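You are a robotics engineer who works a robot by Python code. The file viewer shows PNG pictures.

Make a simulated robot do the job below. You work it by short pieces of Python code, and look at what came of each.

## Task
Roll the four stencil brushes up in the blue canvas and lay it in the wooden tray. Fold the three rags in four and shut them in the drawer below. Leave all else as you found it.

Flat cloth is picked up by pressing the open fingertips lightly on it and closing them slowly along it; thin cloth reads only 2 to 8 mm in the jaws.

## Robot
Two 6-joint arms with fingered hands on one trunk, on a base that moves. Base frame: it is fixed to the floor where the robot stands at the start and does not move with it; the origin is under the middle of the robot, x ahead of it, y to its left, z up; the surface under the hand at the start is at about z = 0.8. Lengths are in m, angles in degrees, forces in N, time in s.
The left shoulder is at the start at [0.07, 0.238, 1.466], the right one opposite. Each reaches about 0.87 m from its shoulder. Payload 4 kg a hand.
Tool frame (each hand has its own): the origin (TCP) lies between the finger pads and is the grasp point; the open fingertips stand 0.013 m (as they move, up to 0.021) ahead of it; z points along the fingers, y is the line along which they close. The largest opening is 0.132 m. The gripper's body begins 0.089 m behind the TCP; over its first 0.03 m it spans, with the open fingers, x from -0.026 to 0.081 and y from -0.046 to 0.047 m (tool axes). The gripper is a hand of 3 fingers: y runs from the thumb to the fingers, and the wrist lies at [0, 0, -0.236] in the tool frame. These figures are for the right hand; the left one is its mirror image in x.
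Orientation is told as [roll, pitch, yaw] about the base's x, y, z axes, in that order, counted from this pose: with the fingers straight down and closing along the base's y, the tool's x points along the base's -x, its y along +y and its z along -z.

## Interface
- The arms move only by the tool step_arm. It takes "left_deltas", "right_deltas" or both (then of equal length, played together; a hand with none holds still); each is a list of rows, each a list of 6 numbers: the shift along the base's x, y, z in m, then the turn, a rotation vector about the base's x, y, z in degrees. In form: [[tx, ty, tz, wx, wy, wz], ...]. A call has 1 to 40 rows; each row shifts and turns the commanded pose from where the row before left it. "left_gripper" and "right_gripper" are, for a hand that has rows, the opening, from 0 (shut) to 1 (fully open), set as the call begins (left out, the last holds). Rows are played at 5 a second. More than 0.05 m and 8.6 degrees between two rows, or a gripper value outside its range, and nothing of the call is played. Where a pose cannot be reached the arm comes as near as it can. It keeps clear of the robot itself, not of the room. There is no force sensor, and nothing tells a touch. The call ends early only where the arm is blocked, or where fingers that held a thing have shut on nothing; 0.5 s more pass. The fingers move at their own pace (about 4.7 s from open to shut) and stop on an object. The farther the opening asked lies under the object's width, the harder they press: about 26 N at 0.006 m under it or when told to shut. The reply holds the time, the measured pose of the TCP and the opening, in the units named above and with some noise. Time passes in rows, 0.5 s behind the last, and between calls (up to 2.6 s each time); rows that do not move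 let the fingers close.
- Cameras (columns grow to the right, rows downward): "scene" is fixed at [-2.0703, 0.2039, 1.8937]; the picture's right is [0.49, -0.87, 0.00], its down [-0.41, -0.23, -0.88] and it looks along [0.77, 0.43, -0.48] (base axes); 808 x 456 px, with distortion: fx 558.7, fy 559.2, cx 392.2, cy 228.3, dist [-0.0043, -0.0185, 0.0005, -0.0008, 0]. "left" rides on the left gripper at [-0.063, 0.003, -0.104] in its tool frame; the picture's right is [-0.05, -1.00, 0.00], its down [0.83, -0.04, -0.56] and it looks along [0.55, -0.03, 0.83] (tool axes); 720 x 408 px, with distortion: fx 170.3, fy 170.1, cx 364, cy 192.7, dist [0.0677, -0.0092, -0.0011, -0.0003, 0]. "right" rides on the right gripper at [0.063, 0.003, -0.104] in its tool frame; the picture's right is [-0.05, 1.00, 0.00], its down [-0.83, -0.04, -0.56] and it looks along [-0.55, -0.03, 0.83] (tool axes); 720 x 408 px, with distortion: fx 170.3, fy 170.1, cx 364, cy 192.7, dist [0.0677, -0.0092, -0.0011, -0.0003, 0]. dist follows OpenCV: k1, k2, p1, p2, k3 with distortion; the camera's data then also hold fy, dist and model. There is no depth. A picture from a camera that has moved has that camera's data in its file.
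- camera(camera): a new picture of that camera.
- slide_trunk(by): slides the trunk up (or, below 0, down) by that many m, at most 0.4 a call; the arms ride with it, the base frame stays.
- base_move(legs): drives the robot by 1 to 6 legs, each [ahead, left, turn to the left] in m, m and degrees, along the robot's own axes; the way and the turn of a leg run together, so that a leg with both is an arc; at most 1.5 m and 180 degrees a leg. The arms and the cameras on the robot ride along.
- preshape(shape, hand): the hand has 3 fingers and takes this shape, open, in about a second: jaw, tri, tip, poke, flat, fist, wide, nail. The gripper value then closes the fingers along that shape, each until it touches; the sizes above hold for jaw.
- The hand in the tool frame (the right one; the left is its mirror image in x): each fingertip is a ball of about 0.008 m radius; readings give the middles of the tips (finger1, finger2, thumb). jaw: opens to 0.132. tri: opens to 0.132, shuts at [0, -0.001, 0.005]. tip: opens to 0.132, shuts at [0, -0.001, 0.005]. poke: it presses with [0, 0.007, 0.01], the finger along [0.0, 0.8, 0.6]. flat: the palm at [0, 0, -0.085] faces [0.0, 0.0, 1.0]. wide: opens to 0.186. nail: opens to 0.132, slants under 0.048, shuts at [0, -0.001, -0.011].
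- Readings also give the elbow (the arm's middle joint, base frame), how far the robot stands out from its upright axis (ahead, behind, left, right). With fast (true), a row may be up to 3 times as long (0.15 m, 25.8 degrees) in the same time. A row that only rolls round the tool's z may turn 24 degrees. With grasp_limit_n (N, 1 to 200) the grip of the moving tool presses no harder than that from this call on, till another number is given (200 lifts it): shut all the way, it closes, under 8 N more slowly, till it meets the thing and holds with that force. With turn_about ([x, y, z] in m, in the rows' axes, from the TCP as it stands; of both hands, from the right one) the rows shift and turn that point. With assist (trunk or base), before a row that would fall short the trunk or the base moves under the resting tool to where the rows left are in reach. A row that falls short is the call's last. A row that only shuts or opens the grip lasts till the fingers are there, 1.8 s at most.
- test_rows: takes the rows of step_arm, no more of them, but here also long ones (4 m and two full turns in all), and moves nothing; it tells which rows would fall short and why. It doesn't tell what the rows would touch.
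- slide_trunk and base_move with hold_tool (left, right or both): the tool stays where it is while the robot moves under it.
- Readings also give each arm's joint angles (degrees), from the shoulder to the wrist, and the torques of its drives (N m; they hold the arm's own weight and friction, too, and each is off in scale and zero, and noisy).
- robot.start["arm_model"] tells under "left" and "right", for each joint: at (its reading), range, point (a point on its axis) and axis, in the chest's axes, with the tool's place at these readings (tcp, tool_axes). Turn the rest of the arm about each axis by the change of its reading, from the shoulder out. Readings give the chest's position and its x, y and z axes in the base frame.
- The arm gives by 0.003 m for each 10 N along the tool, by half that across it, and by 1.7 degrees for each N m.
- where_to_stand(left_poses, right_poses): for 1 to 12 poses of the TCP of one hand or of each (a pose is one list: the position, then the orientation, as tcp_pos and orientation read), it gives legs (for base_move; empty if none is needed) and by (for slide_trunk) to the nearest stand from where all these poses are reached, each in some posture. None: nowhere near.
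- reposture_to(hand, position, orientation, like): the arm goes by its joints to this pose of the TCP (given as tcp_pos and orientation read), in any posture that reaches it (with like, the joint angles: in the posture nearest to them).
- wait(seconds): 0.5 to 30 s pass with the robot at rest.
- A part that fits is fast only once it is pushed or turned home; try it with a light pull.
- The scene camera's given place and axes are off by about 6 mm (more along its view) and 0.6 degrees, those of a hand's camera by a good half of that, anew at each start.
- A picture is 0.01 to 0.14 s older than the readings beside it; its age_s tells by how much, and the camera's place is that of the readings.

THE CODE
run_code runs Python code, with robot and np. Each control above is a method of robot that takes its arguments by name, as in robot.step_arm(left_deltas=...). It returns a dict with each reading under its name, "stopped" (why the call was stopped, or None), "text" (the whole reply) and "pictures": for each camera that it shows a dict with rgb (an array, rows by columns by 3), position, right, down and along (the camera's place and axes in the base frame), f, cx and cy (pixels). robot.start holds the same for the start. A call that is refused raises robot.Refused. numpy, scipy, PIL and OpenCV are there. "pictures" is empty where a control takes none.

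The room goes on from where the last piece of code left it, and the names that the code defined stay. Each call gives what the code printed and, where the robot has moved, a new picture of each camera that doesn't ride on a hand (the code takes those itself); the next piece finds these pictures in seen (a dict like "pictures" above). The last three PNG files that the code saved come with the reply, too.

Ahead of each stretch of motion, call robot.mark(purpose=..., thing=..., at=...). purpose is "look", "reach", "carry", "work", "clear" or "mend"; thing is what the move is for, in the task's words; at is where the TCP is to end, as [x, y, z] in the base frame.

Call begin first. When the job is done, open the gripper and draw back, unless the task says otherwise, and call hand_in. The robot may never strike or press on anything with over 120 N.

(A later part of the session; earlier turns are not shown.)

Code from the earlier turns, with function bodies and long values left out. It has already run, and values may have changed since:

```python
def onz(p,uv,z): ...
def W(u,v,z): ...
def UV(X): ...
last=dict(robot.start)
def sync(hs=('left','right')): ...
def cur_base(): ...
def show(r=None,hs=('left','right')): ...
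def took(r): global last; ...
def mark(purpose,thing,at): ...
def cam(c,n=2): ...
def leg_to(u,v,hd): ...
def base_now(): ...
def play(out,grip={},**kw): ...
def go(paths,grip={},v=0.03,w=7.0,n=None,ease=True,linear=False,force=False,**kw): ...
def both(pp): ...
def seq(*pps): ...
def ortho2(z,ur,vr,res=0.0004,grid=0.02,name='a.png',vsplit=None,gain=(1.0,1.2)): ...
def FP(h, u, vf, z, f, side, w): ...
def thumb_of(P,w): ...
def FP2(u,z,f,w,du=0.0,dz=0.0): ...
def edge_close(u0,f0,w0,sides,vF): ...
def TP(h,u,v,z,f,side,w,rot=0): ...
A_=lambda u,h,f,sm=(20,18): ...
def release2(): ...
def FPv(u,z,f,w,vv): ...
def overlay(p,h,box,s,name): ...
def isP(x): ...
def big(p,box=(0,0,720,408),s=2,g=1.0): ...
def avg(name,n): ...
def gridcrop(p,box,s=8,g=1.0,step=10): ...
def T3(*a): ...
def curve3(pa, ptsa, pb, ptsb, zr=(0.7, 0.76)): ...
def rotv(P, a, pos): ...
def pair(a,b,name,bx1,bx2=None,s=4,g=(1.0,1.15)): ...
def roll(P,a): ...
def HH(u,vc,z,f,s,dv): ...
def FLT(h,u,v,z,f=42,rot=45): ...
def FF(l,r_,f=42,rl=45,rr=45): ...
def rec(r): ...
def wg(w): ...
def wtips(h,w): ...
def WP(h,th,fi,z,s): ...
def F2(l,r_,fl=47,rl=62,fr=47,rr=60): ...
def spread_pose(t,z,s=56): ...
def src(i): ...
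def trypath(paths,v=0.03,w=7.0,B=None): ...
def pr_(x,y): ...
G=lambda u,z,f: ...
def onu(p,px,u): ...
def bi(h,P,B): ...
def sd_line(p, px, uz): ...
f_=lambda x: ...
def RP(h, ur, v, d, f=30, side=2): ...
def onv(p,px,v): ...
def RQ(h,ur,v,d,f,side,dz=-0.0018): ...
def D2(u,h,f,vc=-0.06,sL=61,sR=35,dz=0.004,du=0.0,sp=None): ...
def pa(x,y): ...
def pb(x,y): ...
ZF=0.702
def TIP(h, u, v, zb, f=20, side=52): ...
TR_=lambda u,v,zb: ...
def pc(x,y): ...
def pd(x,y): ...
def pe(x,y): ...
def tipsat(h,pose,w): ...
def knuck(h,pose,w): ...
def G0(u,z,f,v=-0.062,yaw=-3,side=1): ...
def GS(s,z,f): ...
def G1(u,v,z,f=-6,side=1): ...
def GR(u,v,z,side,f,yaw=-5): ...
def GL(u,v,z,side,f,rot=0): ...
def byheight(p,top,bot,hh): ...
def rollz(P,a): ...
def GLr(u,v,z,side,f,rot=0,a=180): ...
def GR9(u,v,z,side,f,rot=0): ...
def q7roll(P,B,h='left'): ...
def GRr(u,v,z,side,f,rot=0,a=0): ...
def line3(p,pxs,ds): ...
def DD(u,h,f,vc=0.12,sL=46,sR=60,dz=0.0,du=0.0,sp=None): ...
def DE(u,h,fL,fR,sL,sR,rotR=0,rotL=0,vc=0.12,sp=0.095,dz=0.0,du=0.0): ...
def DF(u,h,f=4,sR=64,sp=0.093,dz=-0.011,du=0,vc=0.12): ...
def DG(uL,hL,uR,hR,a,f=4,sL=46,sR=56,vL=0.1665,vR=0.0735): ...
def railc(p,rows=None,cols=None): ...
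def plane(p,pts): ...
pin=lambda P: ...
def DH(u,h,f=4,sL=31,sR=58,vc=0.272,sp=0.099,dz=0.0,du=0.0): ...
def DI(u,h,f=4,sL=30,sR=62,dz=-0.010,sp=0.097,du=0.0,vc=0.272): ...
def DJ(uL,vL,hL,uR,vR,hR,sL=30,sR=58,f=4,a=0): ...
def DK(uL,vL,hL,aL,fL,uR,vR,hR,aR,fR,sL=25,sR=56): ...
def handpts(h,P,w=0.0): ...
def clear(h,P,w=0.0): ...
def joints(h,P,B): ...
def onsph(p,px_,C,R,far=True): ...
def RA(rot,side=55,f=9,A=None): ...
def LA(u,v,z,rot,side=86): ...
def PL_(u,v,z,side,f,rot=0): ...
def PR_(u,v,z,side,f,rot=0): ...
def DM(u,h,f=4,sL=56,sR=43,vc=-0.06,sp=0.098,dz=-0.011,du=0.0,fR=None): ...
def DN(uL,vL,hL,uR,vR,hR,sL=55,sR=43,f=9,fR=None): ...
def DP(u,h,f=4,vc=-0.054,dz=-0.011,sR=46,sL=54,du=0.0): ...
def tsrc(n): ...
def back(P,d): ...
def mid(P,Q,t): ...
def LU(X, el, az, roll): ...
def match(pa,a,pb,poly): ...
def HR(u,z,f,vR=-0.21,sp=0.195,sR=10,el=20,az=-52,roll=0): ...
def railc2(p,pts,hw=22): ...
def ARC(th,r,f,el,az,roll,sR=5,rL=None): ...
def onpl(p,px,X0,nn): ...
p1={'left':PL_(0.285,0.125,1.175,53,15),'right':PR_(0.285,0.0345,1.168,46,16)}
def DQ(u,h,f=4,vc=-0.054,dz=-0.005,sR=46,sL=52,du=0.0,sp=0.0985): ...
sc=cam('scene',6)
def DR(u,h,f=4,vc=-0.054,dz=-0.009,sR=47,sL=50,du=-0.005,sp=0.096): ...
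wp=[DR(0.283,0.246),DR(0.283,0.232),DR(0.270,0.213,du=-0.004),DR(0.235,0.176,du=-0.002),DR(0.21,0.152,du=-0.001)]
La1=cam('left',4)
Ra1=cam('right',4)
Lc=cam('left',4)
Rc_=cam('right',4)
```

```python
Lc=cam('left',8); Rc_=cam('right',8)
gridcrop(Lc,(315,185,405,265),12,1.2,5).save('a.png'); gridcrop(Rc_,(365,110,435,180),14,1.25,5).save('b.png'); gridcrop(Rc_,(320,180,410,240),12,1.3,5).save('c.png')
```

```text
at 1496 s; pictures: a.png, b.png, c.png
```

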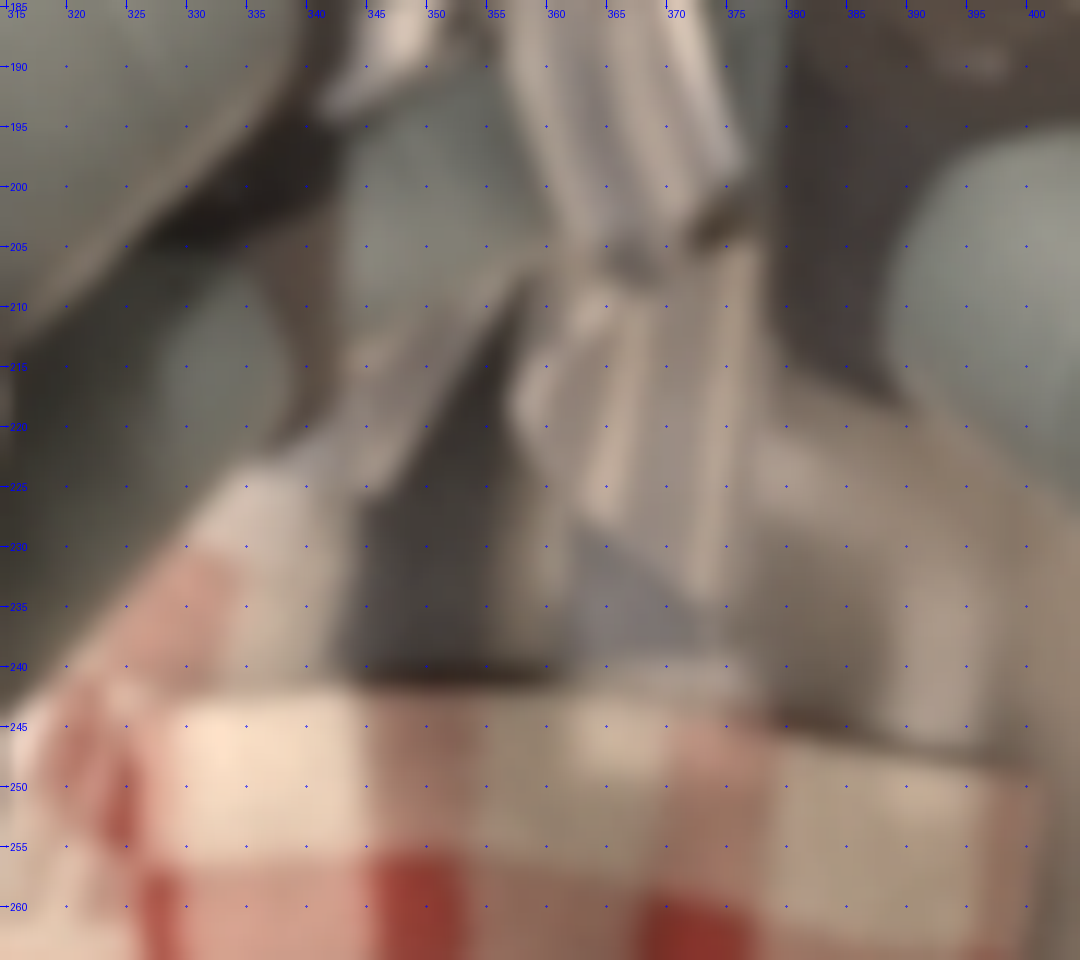

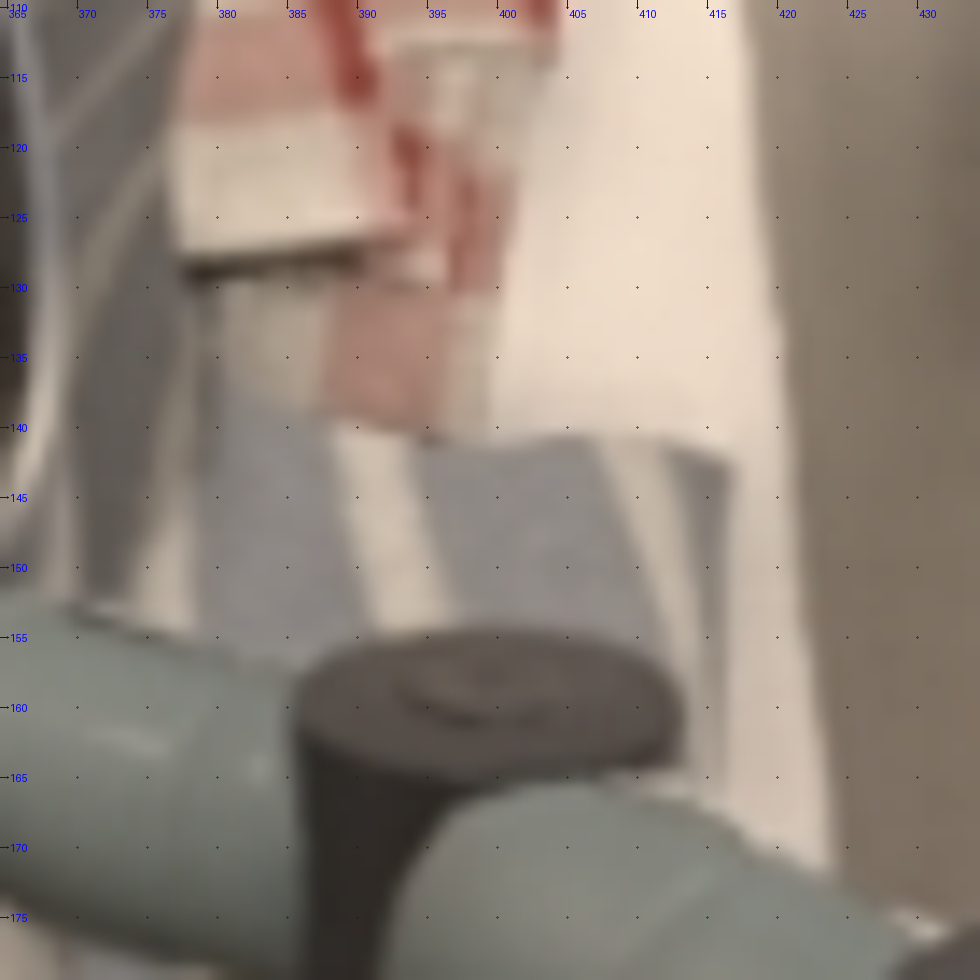

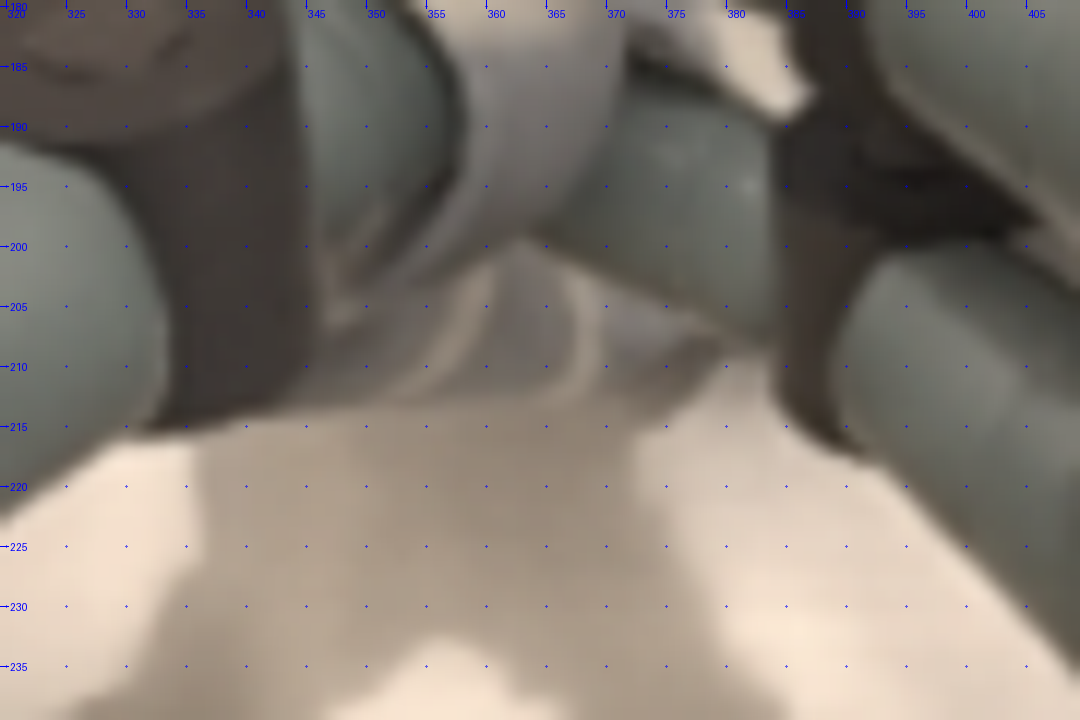

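```python
wp=[DN(0.185,-0.010,0.168,0.195,-0.101,0.141,sL=51,sR=47,f=4),DN(0.163,-0.014,0.174,0.185,-0.100,0.138,sL=52,sR=47,f=4)]
print([round(np.linalg.norm(pin(p['left'])-pin(p['right'])),4) for p in wp],[joints('left',p['left'],cur_base())[0] for p in wp],[joints('right',p['right'],cur_base())[0] for p in wp])
mark('mend','grey rag: its two lower layers end 5 cm apart',wp[-1]['left'][0])
go(seq(*wp),v=0.008,w=4)
Lc=cam('left',4); Rc_=cam('right',4)
pair(Lc,Rc_,'a.png',(250,60,440,320),(300,60,490,320),s=4.2,g=(1.05,1.15))
ortho2(ZF+0.003,(0.10,0.36),(-0.18,0.08),0.0004,0.02,'c.png',gain=(1.1,1.2))
```

```text
[np.float64(0.0884), np.float64(0.0892)] [np.float64(4.3), np.float64(3.3)] [np.float64(11.7), np.float64(11.7)]
check left rows 9 min margin 3.3 at 8 worst err 0.0001 q end [ -4.  -6.   0.  98.  46. -87.   2.]
check right rows 9 min margin 11.7 at 8 worst err 0.0000 q end [  5.   0.   0.  84.  47. -90.  -6.]
t 1497.9 stopped None base [-0.2544, 0.0152, -8.4] chest z 1.3503
left uvz [ 0.1641 -0.0141  0.8739] err mm [ 1.1 -0.1 -2.1] rot err [0.1 0.  0.2] w 0.0 q [-4.1, -6.3, 0.0, 97.7, 45.3, -87.0, 1.7] tq [6.16, -1.13, 0.33, 6.96, 0.86, -0.39, 0.12]
right uvz [ 0.184  -0.0991  0.8409] err mm [-1.   0.9  0.9] rot err [ 0.4 -0.1  0.2] w 0.0014 q [5.4, 0.1, 0.0, 84.2, 47.6, -89.9, -6.3] tq [9.01, 3.13, -0.19, 5.7, -0.59, 0.46, 0.0]
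at 1498 s; pictures: scene, a.png, c.png
```

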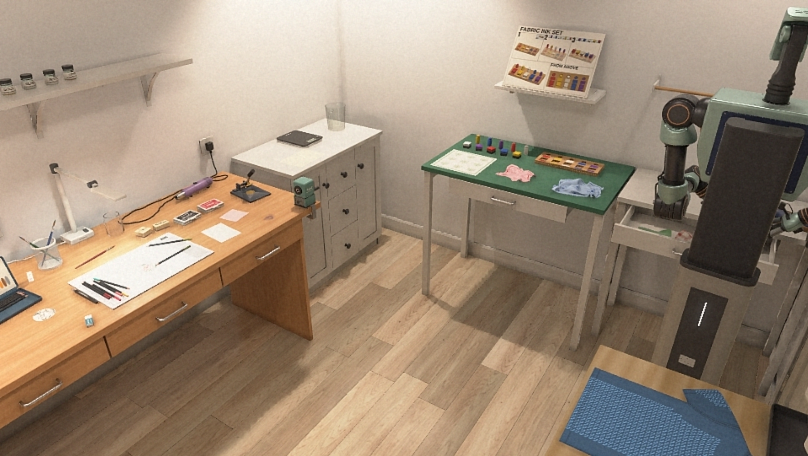

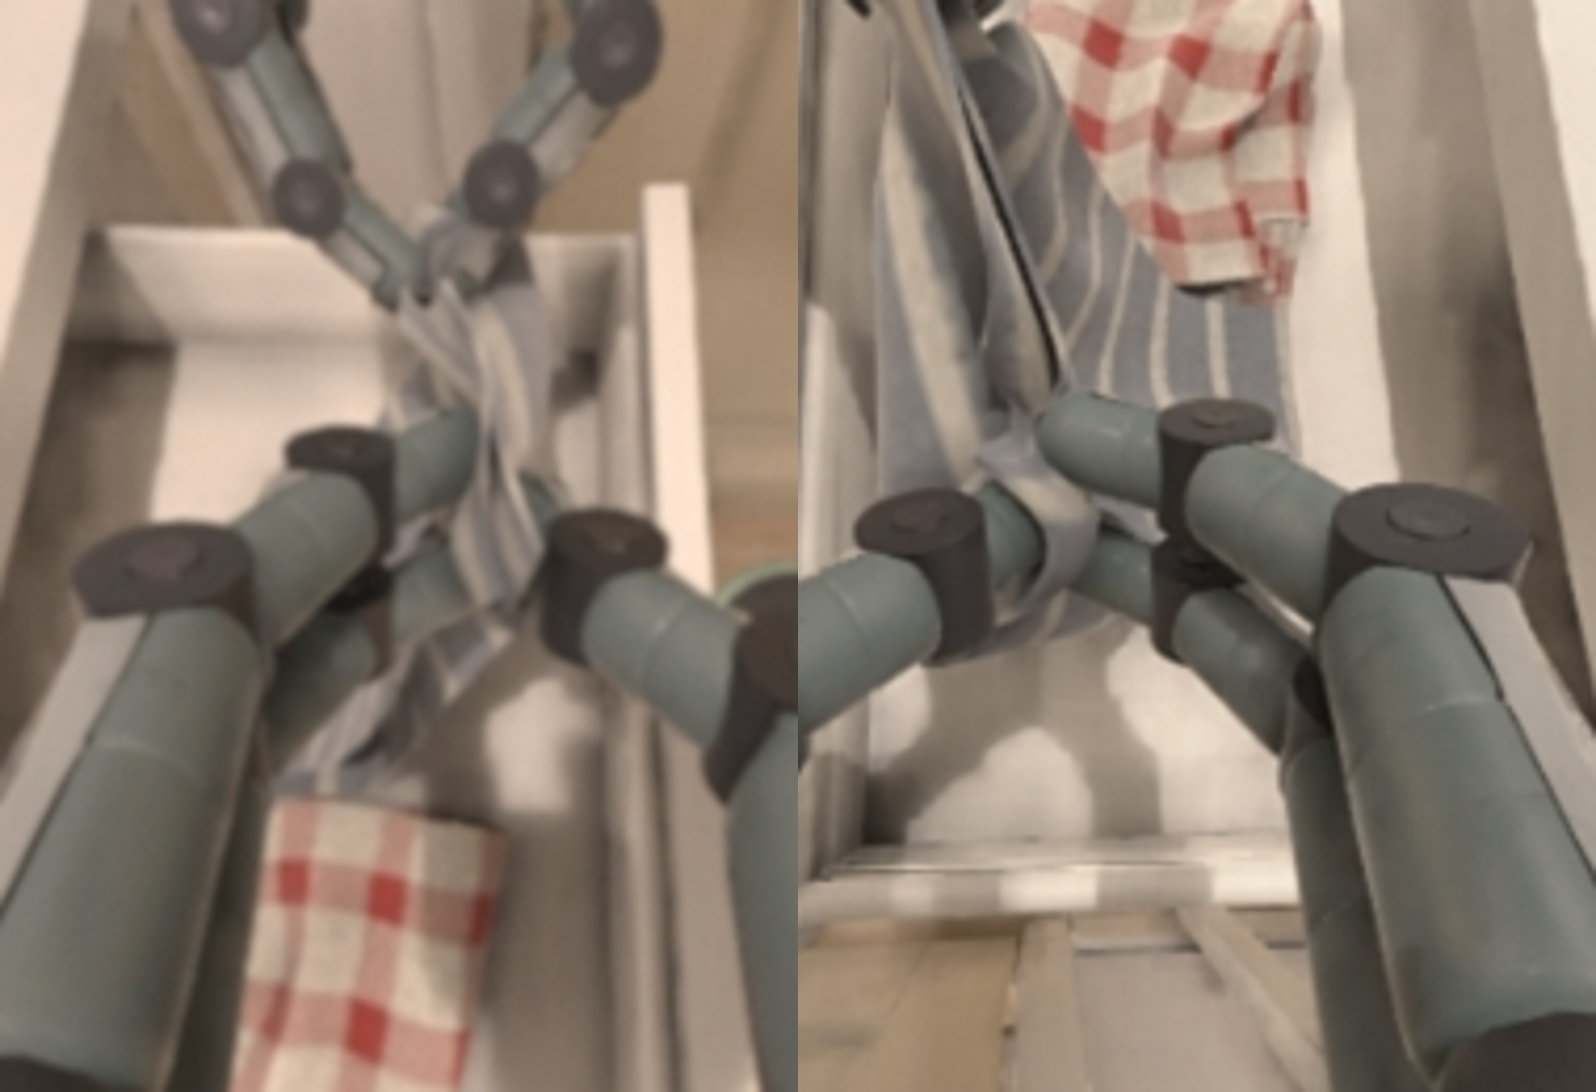

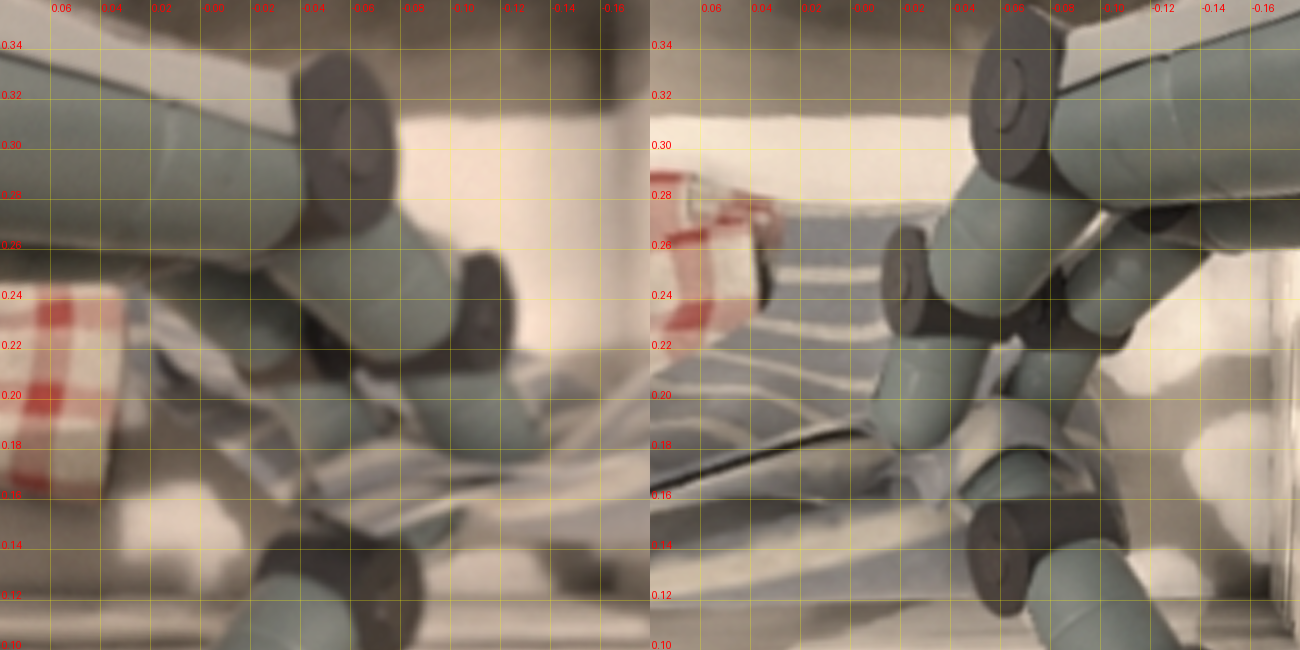

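```python
wp=[DN(0.160,-0.003,0.137,0.168,-0.096,0.114,sL=50,sR=47,f=4),DN(0.159,0.005,0.109,0.158,-0.090,0.090,sL=48,sR=47,f=4),DN(0.182,0.009,0.088,0.178,-0.086,0.071,sL=46,sR=46,f=3),DN(0.205,0.011,0.069,0.201,-0.085,0.054,sL=45,sR=44,f=3)]
wp2=[DK(0.222,0.010,0.054,8,-1,0.219,-0.086,0.045,10,2,sL=43,sR=41),DK(0.237,0.009,0.043,16,-6,0.234,-0.087,0.037,19,-3,sL=42,sR=38)]
def gaps(pp,w=0.0):
    XR=handpts('right',pp['right'],w); XL=handpts('left',pp['left'],w)
    m=XR[:,1]<-0.160; a=round(XR[m][:,2].min()-0.773,3) if m.any() else None
    m=XL[:,1]>0.035; b=round(XL[m][:,2].min(),3)
    X=np.r_[XR,XL]; m=X[:,0]<0.126; c=round(X[m][:,2].min(),3) if m.any() else None
    m=X[:,2]<0.802; d=round(X[m][:,0].max(),3) if m.any() else None
    return dict(wall=a,red=b,front=c,umax=d,zmin=round(X[:,2].min(),3))
for p in wp+wp2: print(round(np.linalg.norm(pin(p['left'])-pin(p['right'])),4),joints('left',p['left'],cur_base())[0],joints('right',p['right'],cur_base())[::2],gaps(p,0.018 if p in wp2[-1:] else 0.0) if False else gaps(p),gaps(p,0.018)['wall'])
```

```text
0.089 4.8 (np.float64(11.3), np.float64(-0.269)) {'wall': np.float64(0.079), 'red': np.float64(0.846), 'front': np.float64(0.821), 'umax': np.float64(0.191), 'zmin': np.float64(0.795)} 0.079
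0.0897 5.5 (np.float64(10.6), np.float64(-0.263)) {'wall': np.float64(0.059), 'red': np.float64(0.812), 'front': np.float64(0.788), 'umax': np.float64(0.204), 'zmin': np.float64(0.771)} 0.059
0.0895 6.0 (np.float64(9.6), np.float64(-0.256)) {'wall': np.float64(0.045), 'red': np.float64(0.786), 'front': np.float64(0.807), 'umax': np.float64(0.23), 'zmin': np.float64(0.752)} 0.045
0.0903 6.5 (np.float64(8.9), np.float64(-0.249)) {'wall': np.float64(0.031), 'red': np.float64(0.765), 'front': None, 'umax': np.float64(0.255), 'zmin': np.float64(0.735)} 0.031
0.0898 6.2 (np.float64(8.0), np.float64(-0.246)) {'wall': np.float64(0.015), 'red': np.float64(0.743), 'front': None, 'umax': np.float64(0.276), 'zmin': np.float64(0.725)} 0.014
0.0898 6.7 (np.float64(9.4), np.float64(-0.246)) {'wall': np.float64(-0.002), 'red': np.float64(0.729), 'front': None, 'umax': np.float64(0.296), 'zmin': np.float64(0.716)} -0.002
at 1498 s; pictures: none, as the robot has not moved
```

```python
wp[1]=DN(0.160,0.005,0.111,0.162,-0.090,0.094,sL=48,sR=47,f=1)
print(gaps(wp[1]))
mark('work','grey rag',W(0.236,-0.04,0.742))
go(seq(*wp),v=0.009,w=4)
Lc=cam('left',4); Rc_=cam('right',4)
pair(Lc,Rc_,'a.png',(240,40,470,320),(270,40,500,320),s=3.5,g=(1.05,1.15))
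ortho2(ZF+0.004,(0.10,0.36),(-0.18,0.08),0.0004,0.02,'c.png',gain=(1.1,1.2))
```

```text
{'wall': np.float64(0.061), 'red': np.float64(0.811), 'front': np.float64(0.796), 'umax': np.float64(0.207), 'zmin': np.float64(0.774)}
check left rows 17 min margin 3.4 at 0 worst err 0.0001 q end [  6.  -3.   0.  71.  43. -75.  -8.]
check right rows 17 min margin 8.9 at 16 worst err 0.0001 q end [ 12.  -3.   0.  61.  42. -78. -16.]
t 1501.8 stopped None base [-0.2544, 0.0152, -8.4] chest z 1.3503
left uvz [0.2043 0.0111 0.7699] err mm [-0.7  0.1 -1.1] rot err [-0.2  0.2 -0.1] w 0.0 q [6.3, -3.1, 0.0, 71.0, 43.5, -75.6, -7.7] tq [9.0, 1.24, 0.33, 6.04, 0.27, 0.05, 0.11]
right uvz [ 0.2003 -0.0835  0.7564] err mm [-0.7  1.5  0.4] rot err [0.2 0.2 0.3] w 0.0014 q [12.5, -2.9, 0.0, 61.0, 42.5, -78.3, -15.7] tq [9.74, 1.3, -0.15, 5.58, -0.32, 0.04, -0.04]
at 1502 s; pictures: scene, a.png, c.png
```

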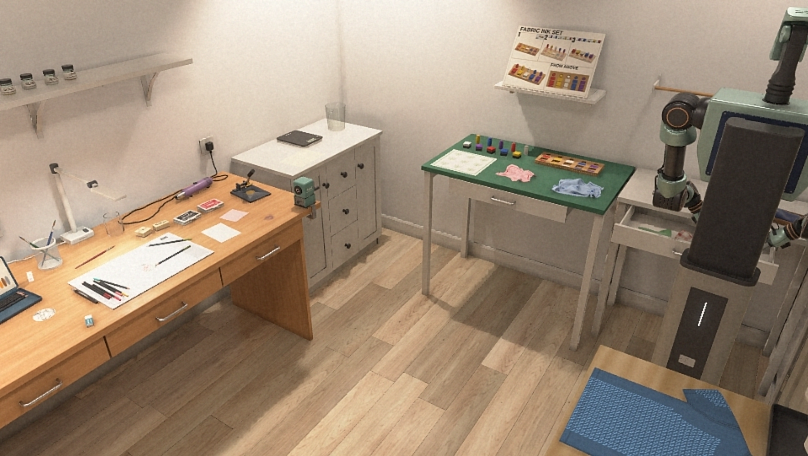

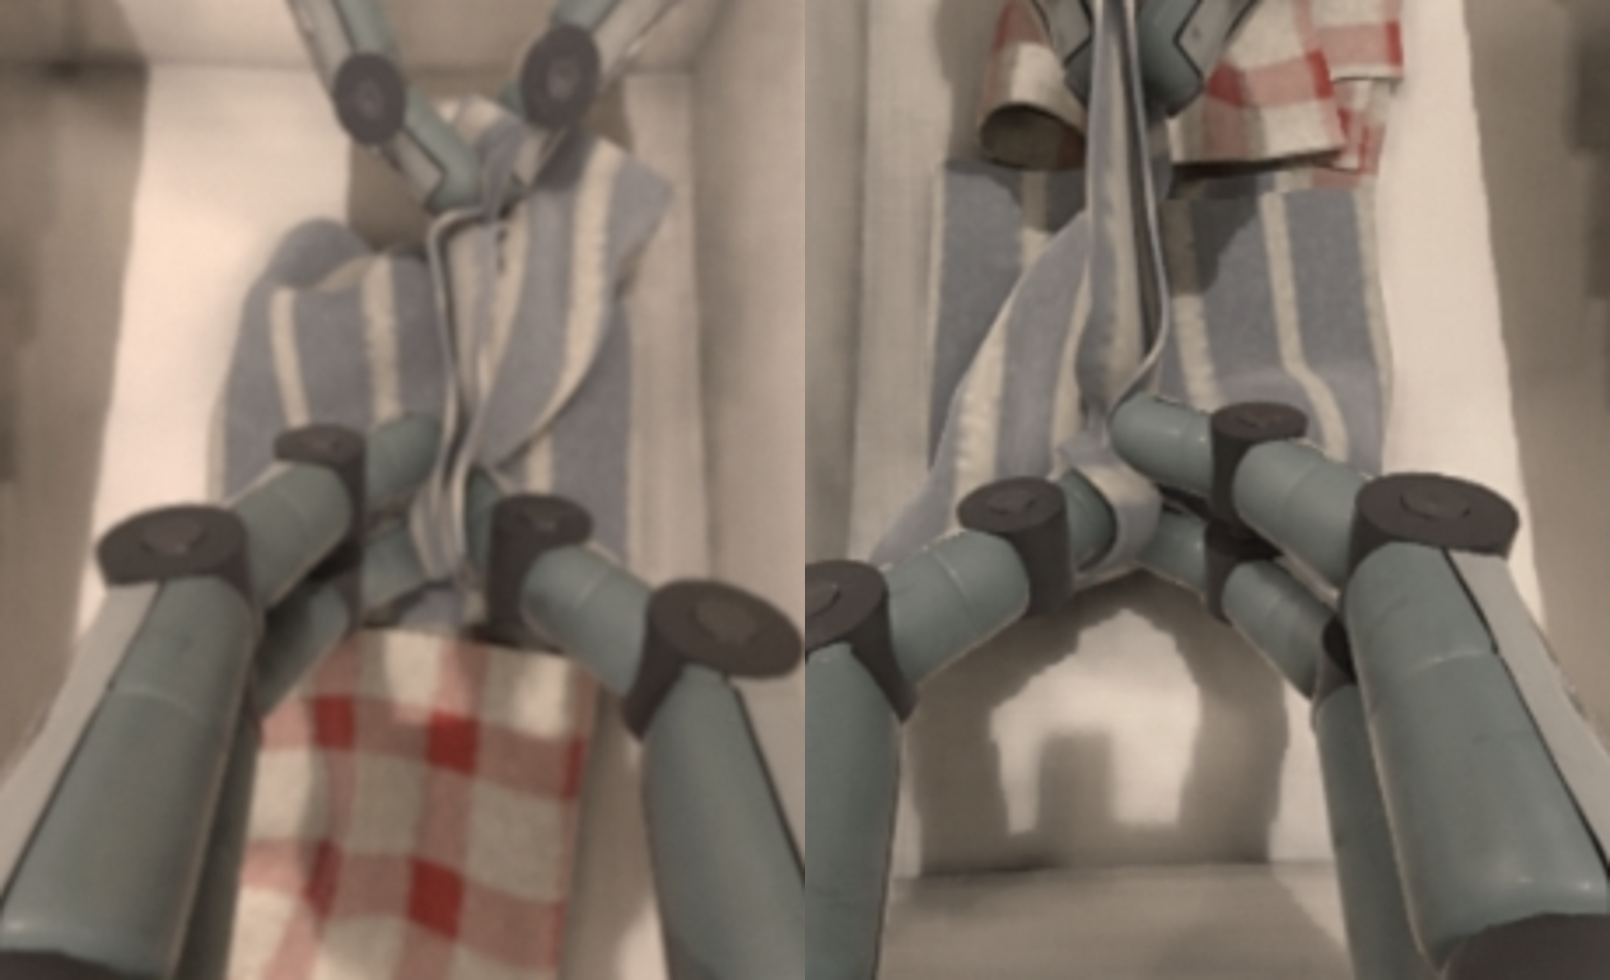

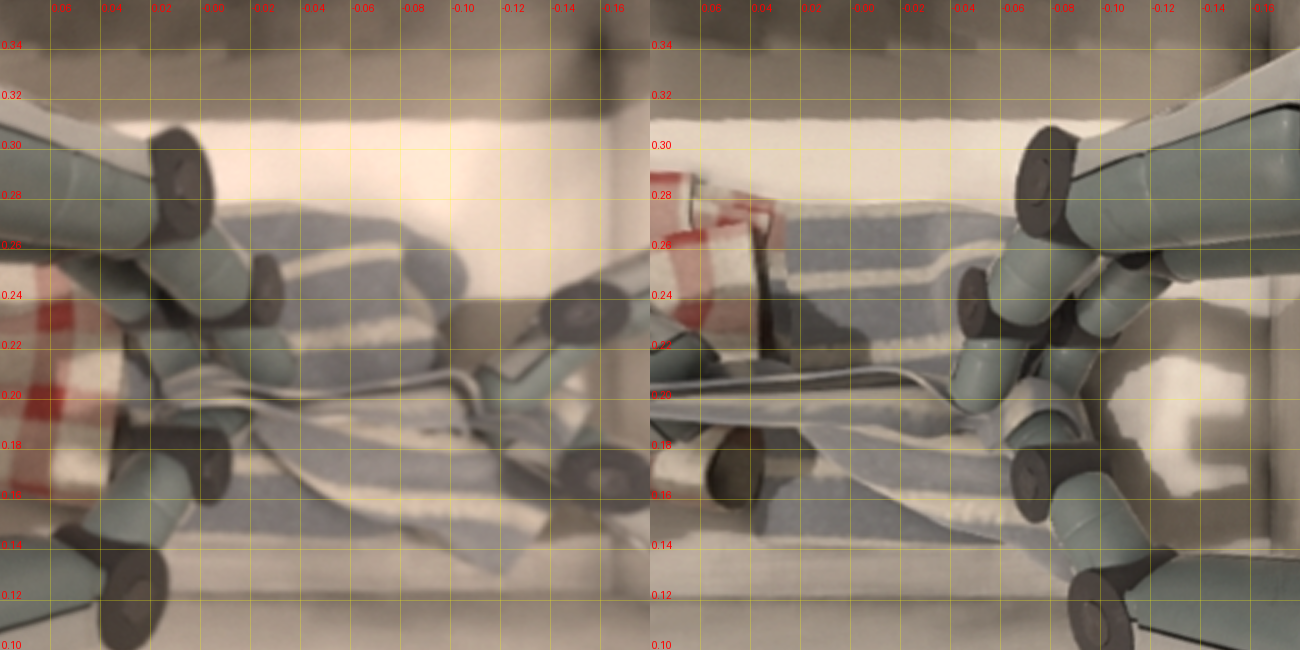

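```python
wp2=[DK(0.223,0.011,0.054,8,-1,0.220,-0.085,0.045,9,2,sL=43,sR=40),DK(0.239,0.010,0.043,16,-6,0.237,-0.086,0.037,17,-3,sL=41,sR=34)]
for p in wp2: print(round(np.linalg.norm(pin(p['left'])-pin(p['right'])),4),gaps(p),gaps(p,0.018))
go(seq(*wp2),v=0.008,w=4)
Lc=cam('left',4); Rc_=cam('right',4)
pair(Lc,Rc_,'a.png',(240,20,490,320),(240,20,490,320),s=3.2,g=(1.05,1.15))
ortho2(ZF+0.006,(0.10,0.36),(-0.18,0.08),0.0004,0.02,'c.png',gain=(1.1,1.2))
```

```text
0.0899 {'wall': np.float64(0.021), 'red': np.float64(0.743), 'front': None, 'umax': np.float64(0.277), 'zmin': np.float64(0.725)} {'wall': np.float64(0.021), 'red': np.float64(0.742), 'front': None, 'umax': np.float64(0.284), 'zmin': np.float64(0.725)}
0.0902 {'wall': np.float64(0.015), 'red': np.float64(0.727), 'front': None, 'umax': np.float64(0.298), 'zmin': np.float64(0.717)} {'wall': np.float64(0.015), 'red': np.float64(0.725), 'front': None, 'umax': np.float64(0.304), 'zmin': np.float64(0.715)}
check left rows 9 min margin 6.2 at 6 worst err 0.0001 q end [ 21.  -3.   0.  47.  40. -74.  11.]
check right rows 9 min margin 6.7 at 5 worst err 0.0001 q end [ 25.  -6.   0.  44.  30. -75.   7.]
t 1504.1 stopped None base [-0.2544, 0.0152, -8.4] chest z 1.3503
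left uvz [0.2386 0.0104 0.7445] err mm [-0.4  0.4 -0.5] rot err [ 0.   0.1 -0.1] w 0.0 q [21.2, -3.4, 0.0, 48.0, 39.8, -74.8, 10.8] tq [11.88, 0.7, 0.34, 5.28, 0.17, -0.17, 0.04]
right uvz [ 0.2362 -0.0848  0.7391] err mm [-0.8  1.2  0.1] rot err [0.4 0.1 0.5] w 0.0014 q [24.9, -6.0, 0.0, 44.4, 29.9, -75.6, 6.9] tq [12.73, 0.16, -0.18, 5.62, -0.22, -0.1, 0.02]
at 1504 s; pictures: scene, a.png, c.png
```

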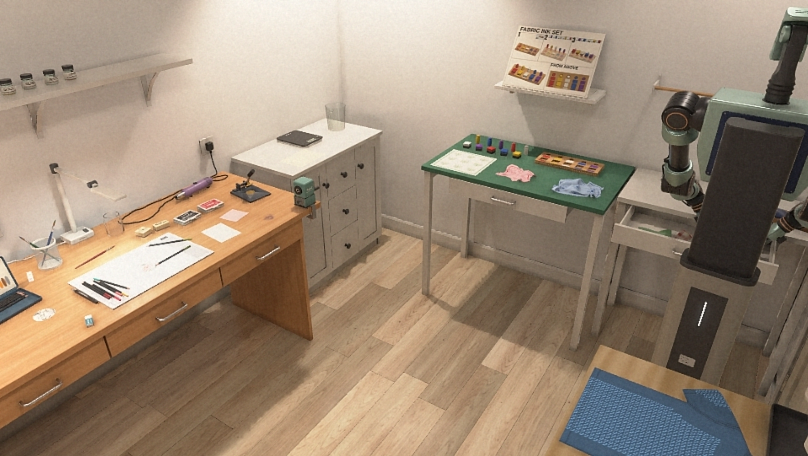

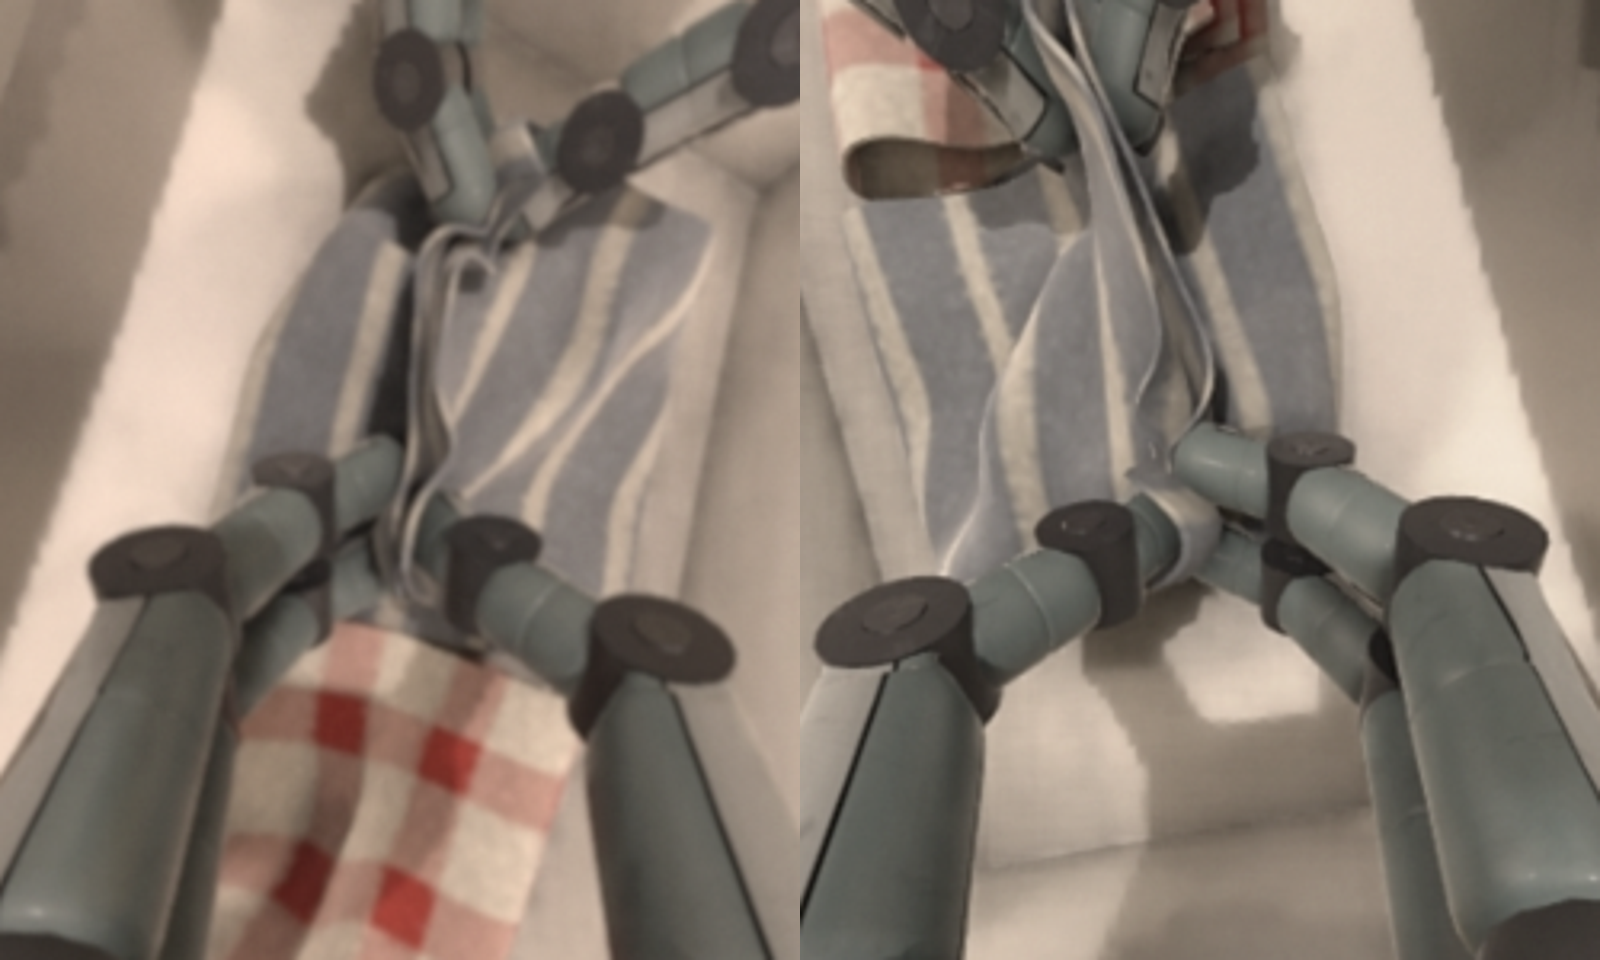

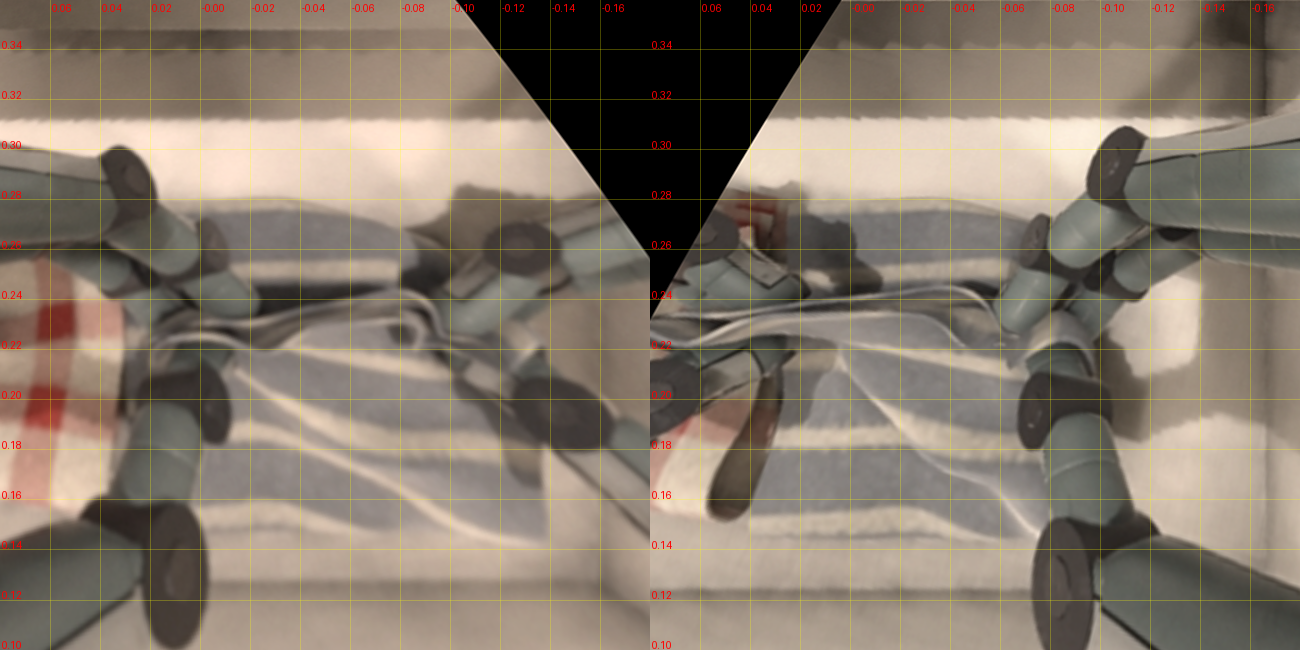

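```python
pp=DK(0.241,0.010,0.044,16,-4,0.241,-0.086,0.039,17,1,sL=41,sR=34)
wp=[DK(0.247,0.021,0.058,14,-1,0.250,-0.095,0.053,16,6,sL=41,sR=34),DK(0.251,0.039,0.080,9,4,0.254,-0.110,0.076,12,10,sL=41,sR=34),DK(0.240,0.062,0.125,2,8,0.243,-0.126,0.122,4,12,sL=42,sR=34)]
for p in [pp]+wp: print(gaps(p,0.017),joints('right',p['right'],cur_base())[::2])
ok=all(gaps(p,0.017)['umax'] is None or gaps(p,0.017)['umax']<0.3085 for p in [pp]+wp); print(ok)
```

```text
{'wall': np.float64(0.019), 'red': np.float64(0.727), 'front': None, 'umax': np.float64(0.304), 'zmin': np.float64(0.718)} (np.float64(6.3), np.float64(-0.246))
{'wall': np.float64(0.021), 'red': np.float64(0.735), 'front': None, 'umax': np.float64(0.308), 'zmin': np.float64(0.734)} (np.float64(6.2), np.float64(-0.246))
{'wall': np.float64(0.028), 'red': np.float64(0.76), 'front': None, 'umax': np.float64(0.303), 'zmin': np.float64(0.76)} (np.float64(7.6), np.float64(-0.246))
{'wall': np.float64(0.064), 'red': np.float64(0.809), 'front': None, 'umax': None, 'zmin': np.float64(0.806)} (np.float64(9.3), np.float64(-0.258))
True
at 1504 s; pictures: none, as the robot has not moved
```

```python
wp[0]=DK(0.246,0.021,0.058,14,0,0.249,-0.095,0.053,16,8,sL=41,sR=34); print(gaps(wp[0],0.017))
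mark('clear','grey rag',W(0.24,-0.126,0.824))
r=play({h:[pp[h]] for h in pp},{'left':0.017,'right':0.017}); show(r)
go(seq(*wp),v=0.009,w=4)
Lc=cam('left',4); Rc_=cam('right',4)
pair(Lc,Rc_,'a.png',(250,40,480,280),(250,40,480,280),s=3.5,g=(1.05,1.15))
ortho2(ZF+0.008,(0.10,0.36),(-0.18,0.08),0.0004,0.02,'c.png',gain=(1.1,1.2))
```

```text
{'wall': np.float64(0.022), 'red': np.float64(0.735), 'front': None, 'umax': np.float64(0.307), 'zmin': np.float64(0.735)}
t 1505.4 stopped None base [-0.2544, 0.0152, -8.4] chest z 1.3503
left uvz [0.2412 0.009  0.7455] err mm [ 0.2 -1.  -0.5] rot err [ 0.   0.4 -0.1] w 0.0182 q [20.3, -3.6, 0.0, 49.6, 39.6, -74.0, 10.1] tq [12.06, -1.68, 0.31, 4.77, 0.53, -0.12, 0.03]
right uvz [ 0.2412 -0.0869  0.7399] err mm [ 0.2 -0.9 -1.1] rot err [-0.1  0.3 -0.1] w 0.0174 q [22.0, -6.0, 0.0, 49.2, 29.6, -73.9, 6.0] tq [13.1, -1.59, -0.18, 6.04, 0.5, -0.13, 0.01]
check left rows 14 min margin 6.2 at 0 worst err 0.0000 q end [  7.   3.   0.  82.  45. -81.  -1.]
check right rows 14 min margin 5.8 at 1 worst err 0.0001 q end [ 10.  -2.   0.  80.  33. -83.  -5.]
t 1508.9 stopped None base [-0.2544, 0.0152, -8.4] chest z 1.3503
left uvz [0.24   0.0611 0.8266] err mm [-0.  -0.9 -0.4] rot err [ 0.1  0.  -0.1] w 0.0182 q [6.8, 2.5, 0.0, 82.5, 44.3, -81.1, -1.2] tq [8.78, 0.02, 0.34, 5.84, 0.58, -0.05, 0.12]
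right uvz [ 0.2431 -0.1268  0.8233] err mm [ 0.1 -0.8 -0.7] rot err [0.1 0.1 0. ] w 0.0174 q [10.4, -2.1, 0.0, 80.5, 33.1, -83.0, -5.4] tq [10.64, -0.13, -0.19, 6.36, 0.61, 0.19, -0.01]
at 1509 s; pictures: scene, a.png, c.png
```

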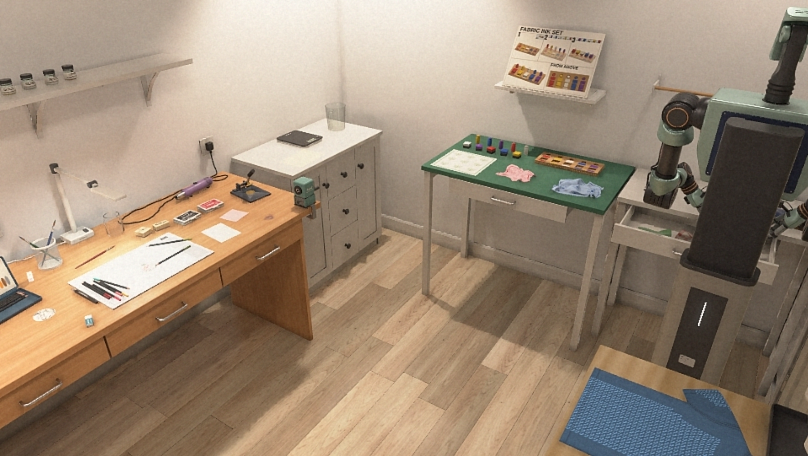

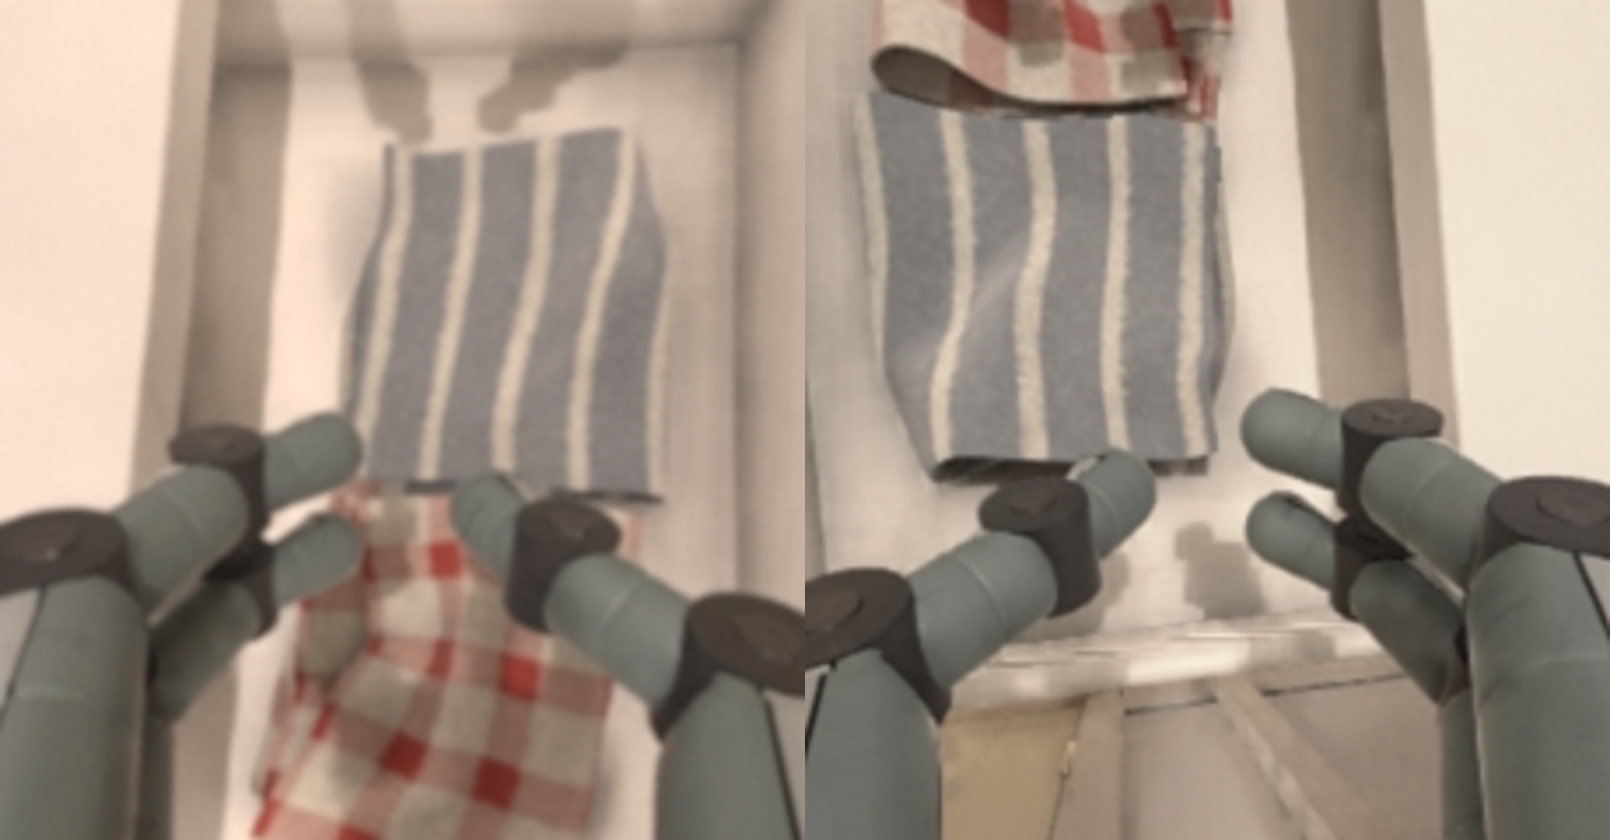

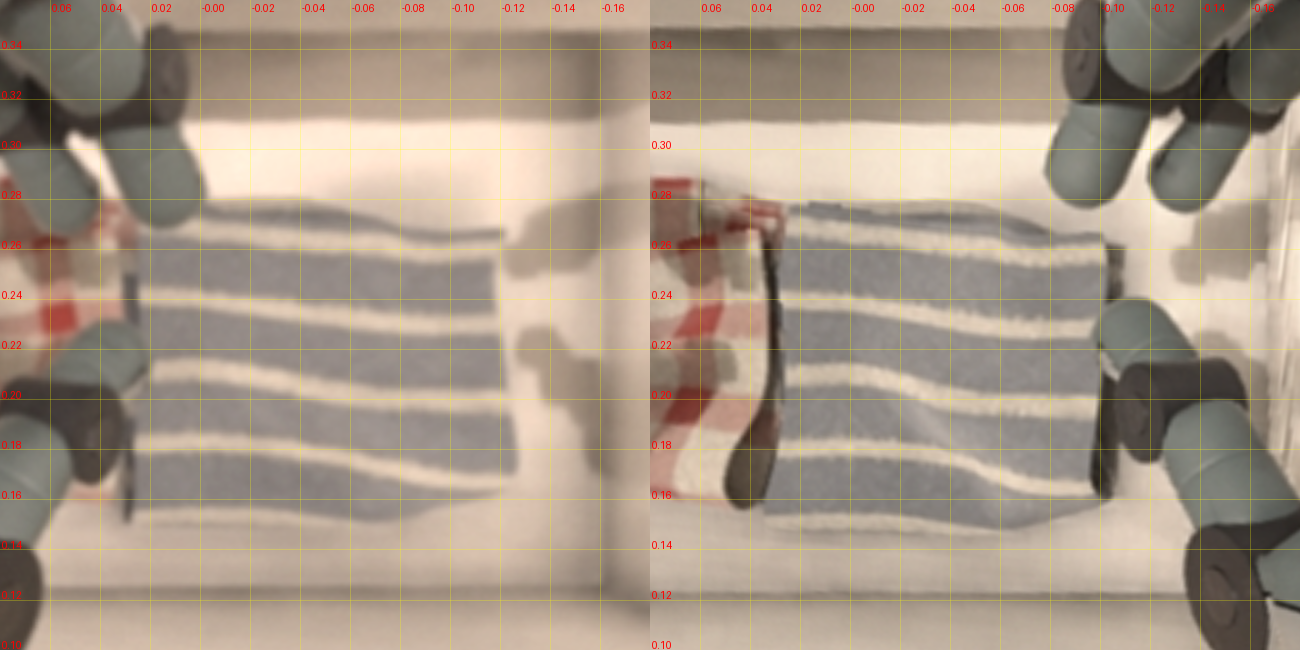

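```python
Lc=cam('left',8); Rc_=cam('right',8)
big(Lc,(240,140,520,345),5,1.1).save('a.png'); big(Rc_,(240,0,500,200),5,1.15).save('b.png')
ortho2(ZF+0.010,(0.10,0.34),(-0.02,0.38),0.0005,0.02,'c.png',gain=(1.1,1.2))
```

```text
at 1509 s; pictures: a.png, b.png, c.png
```

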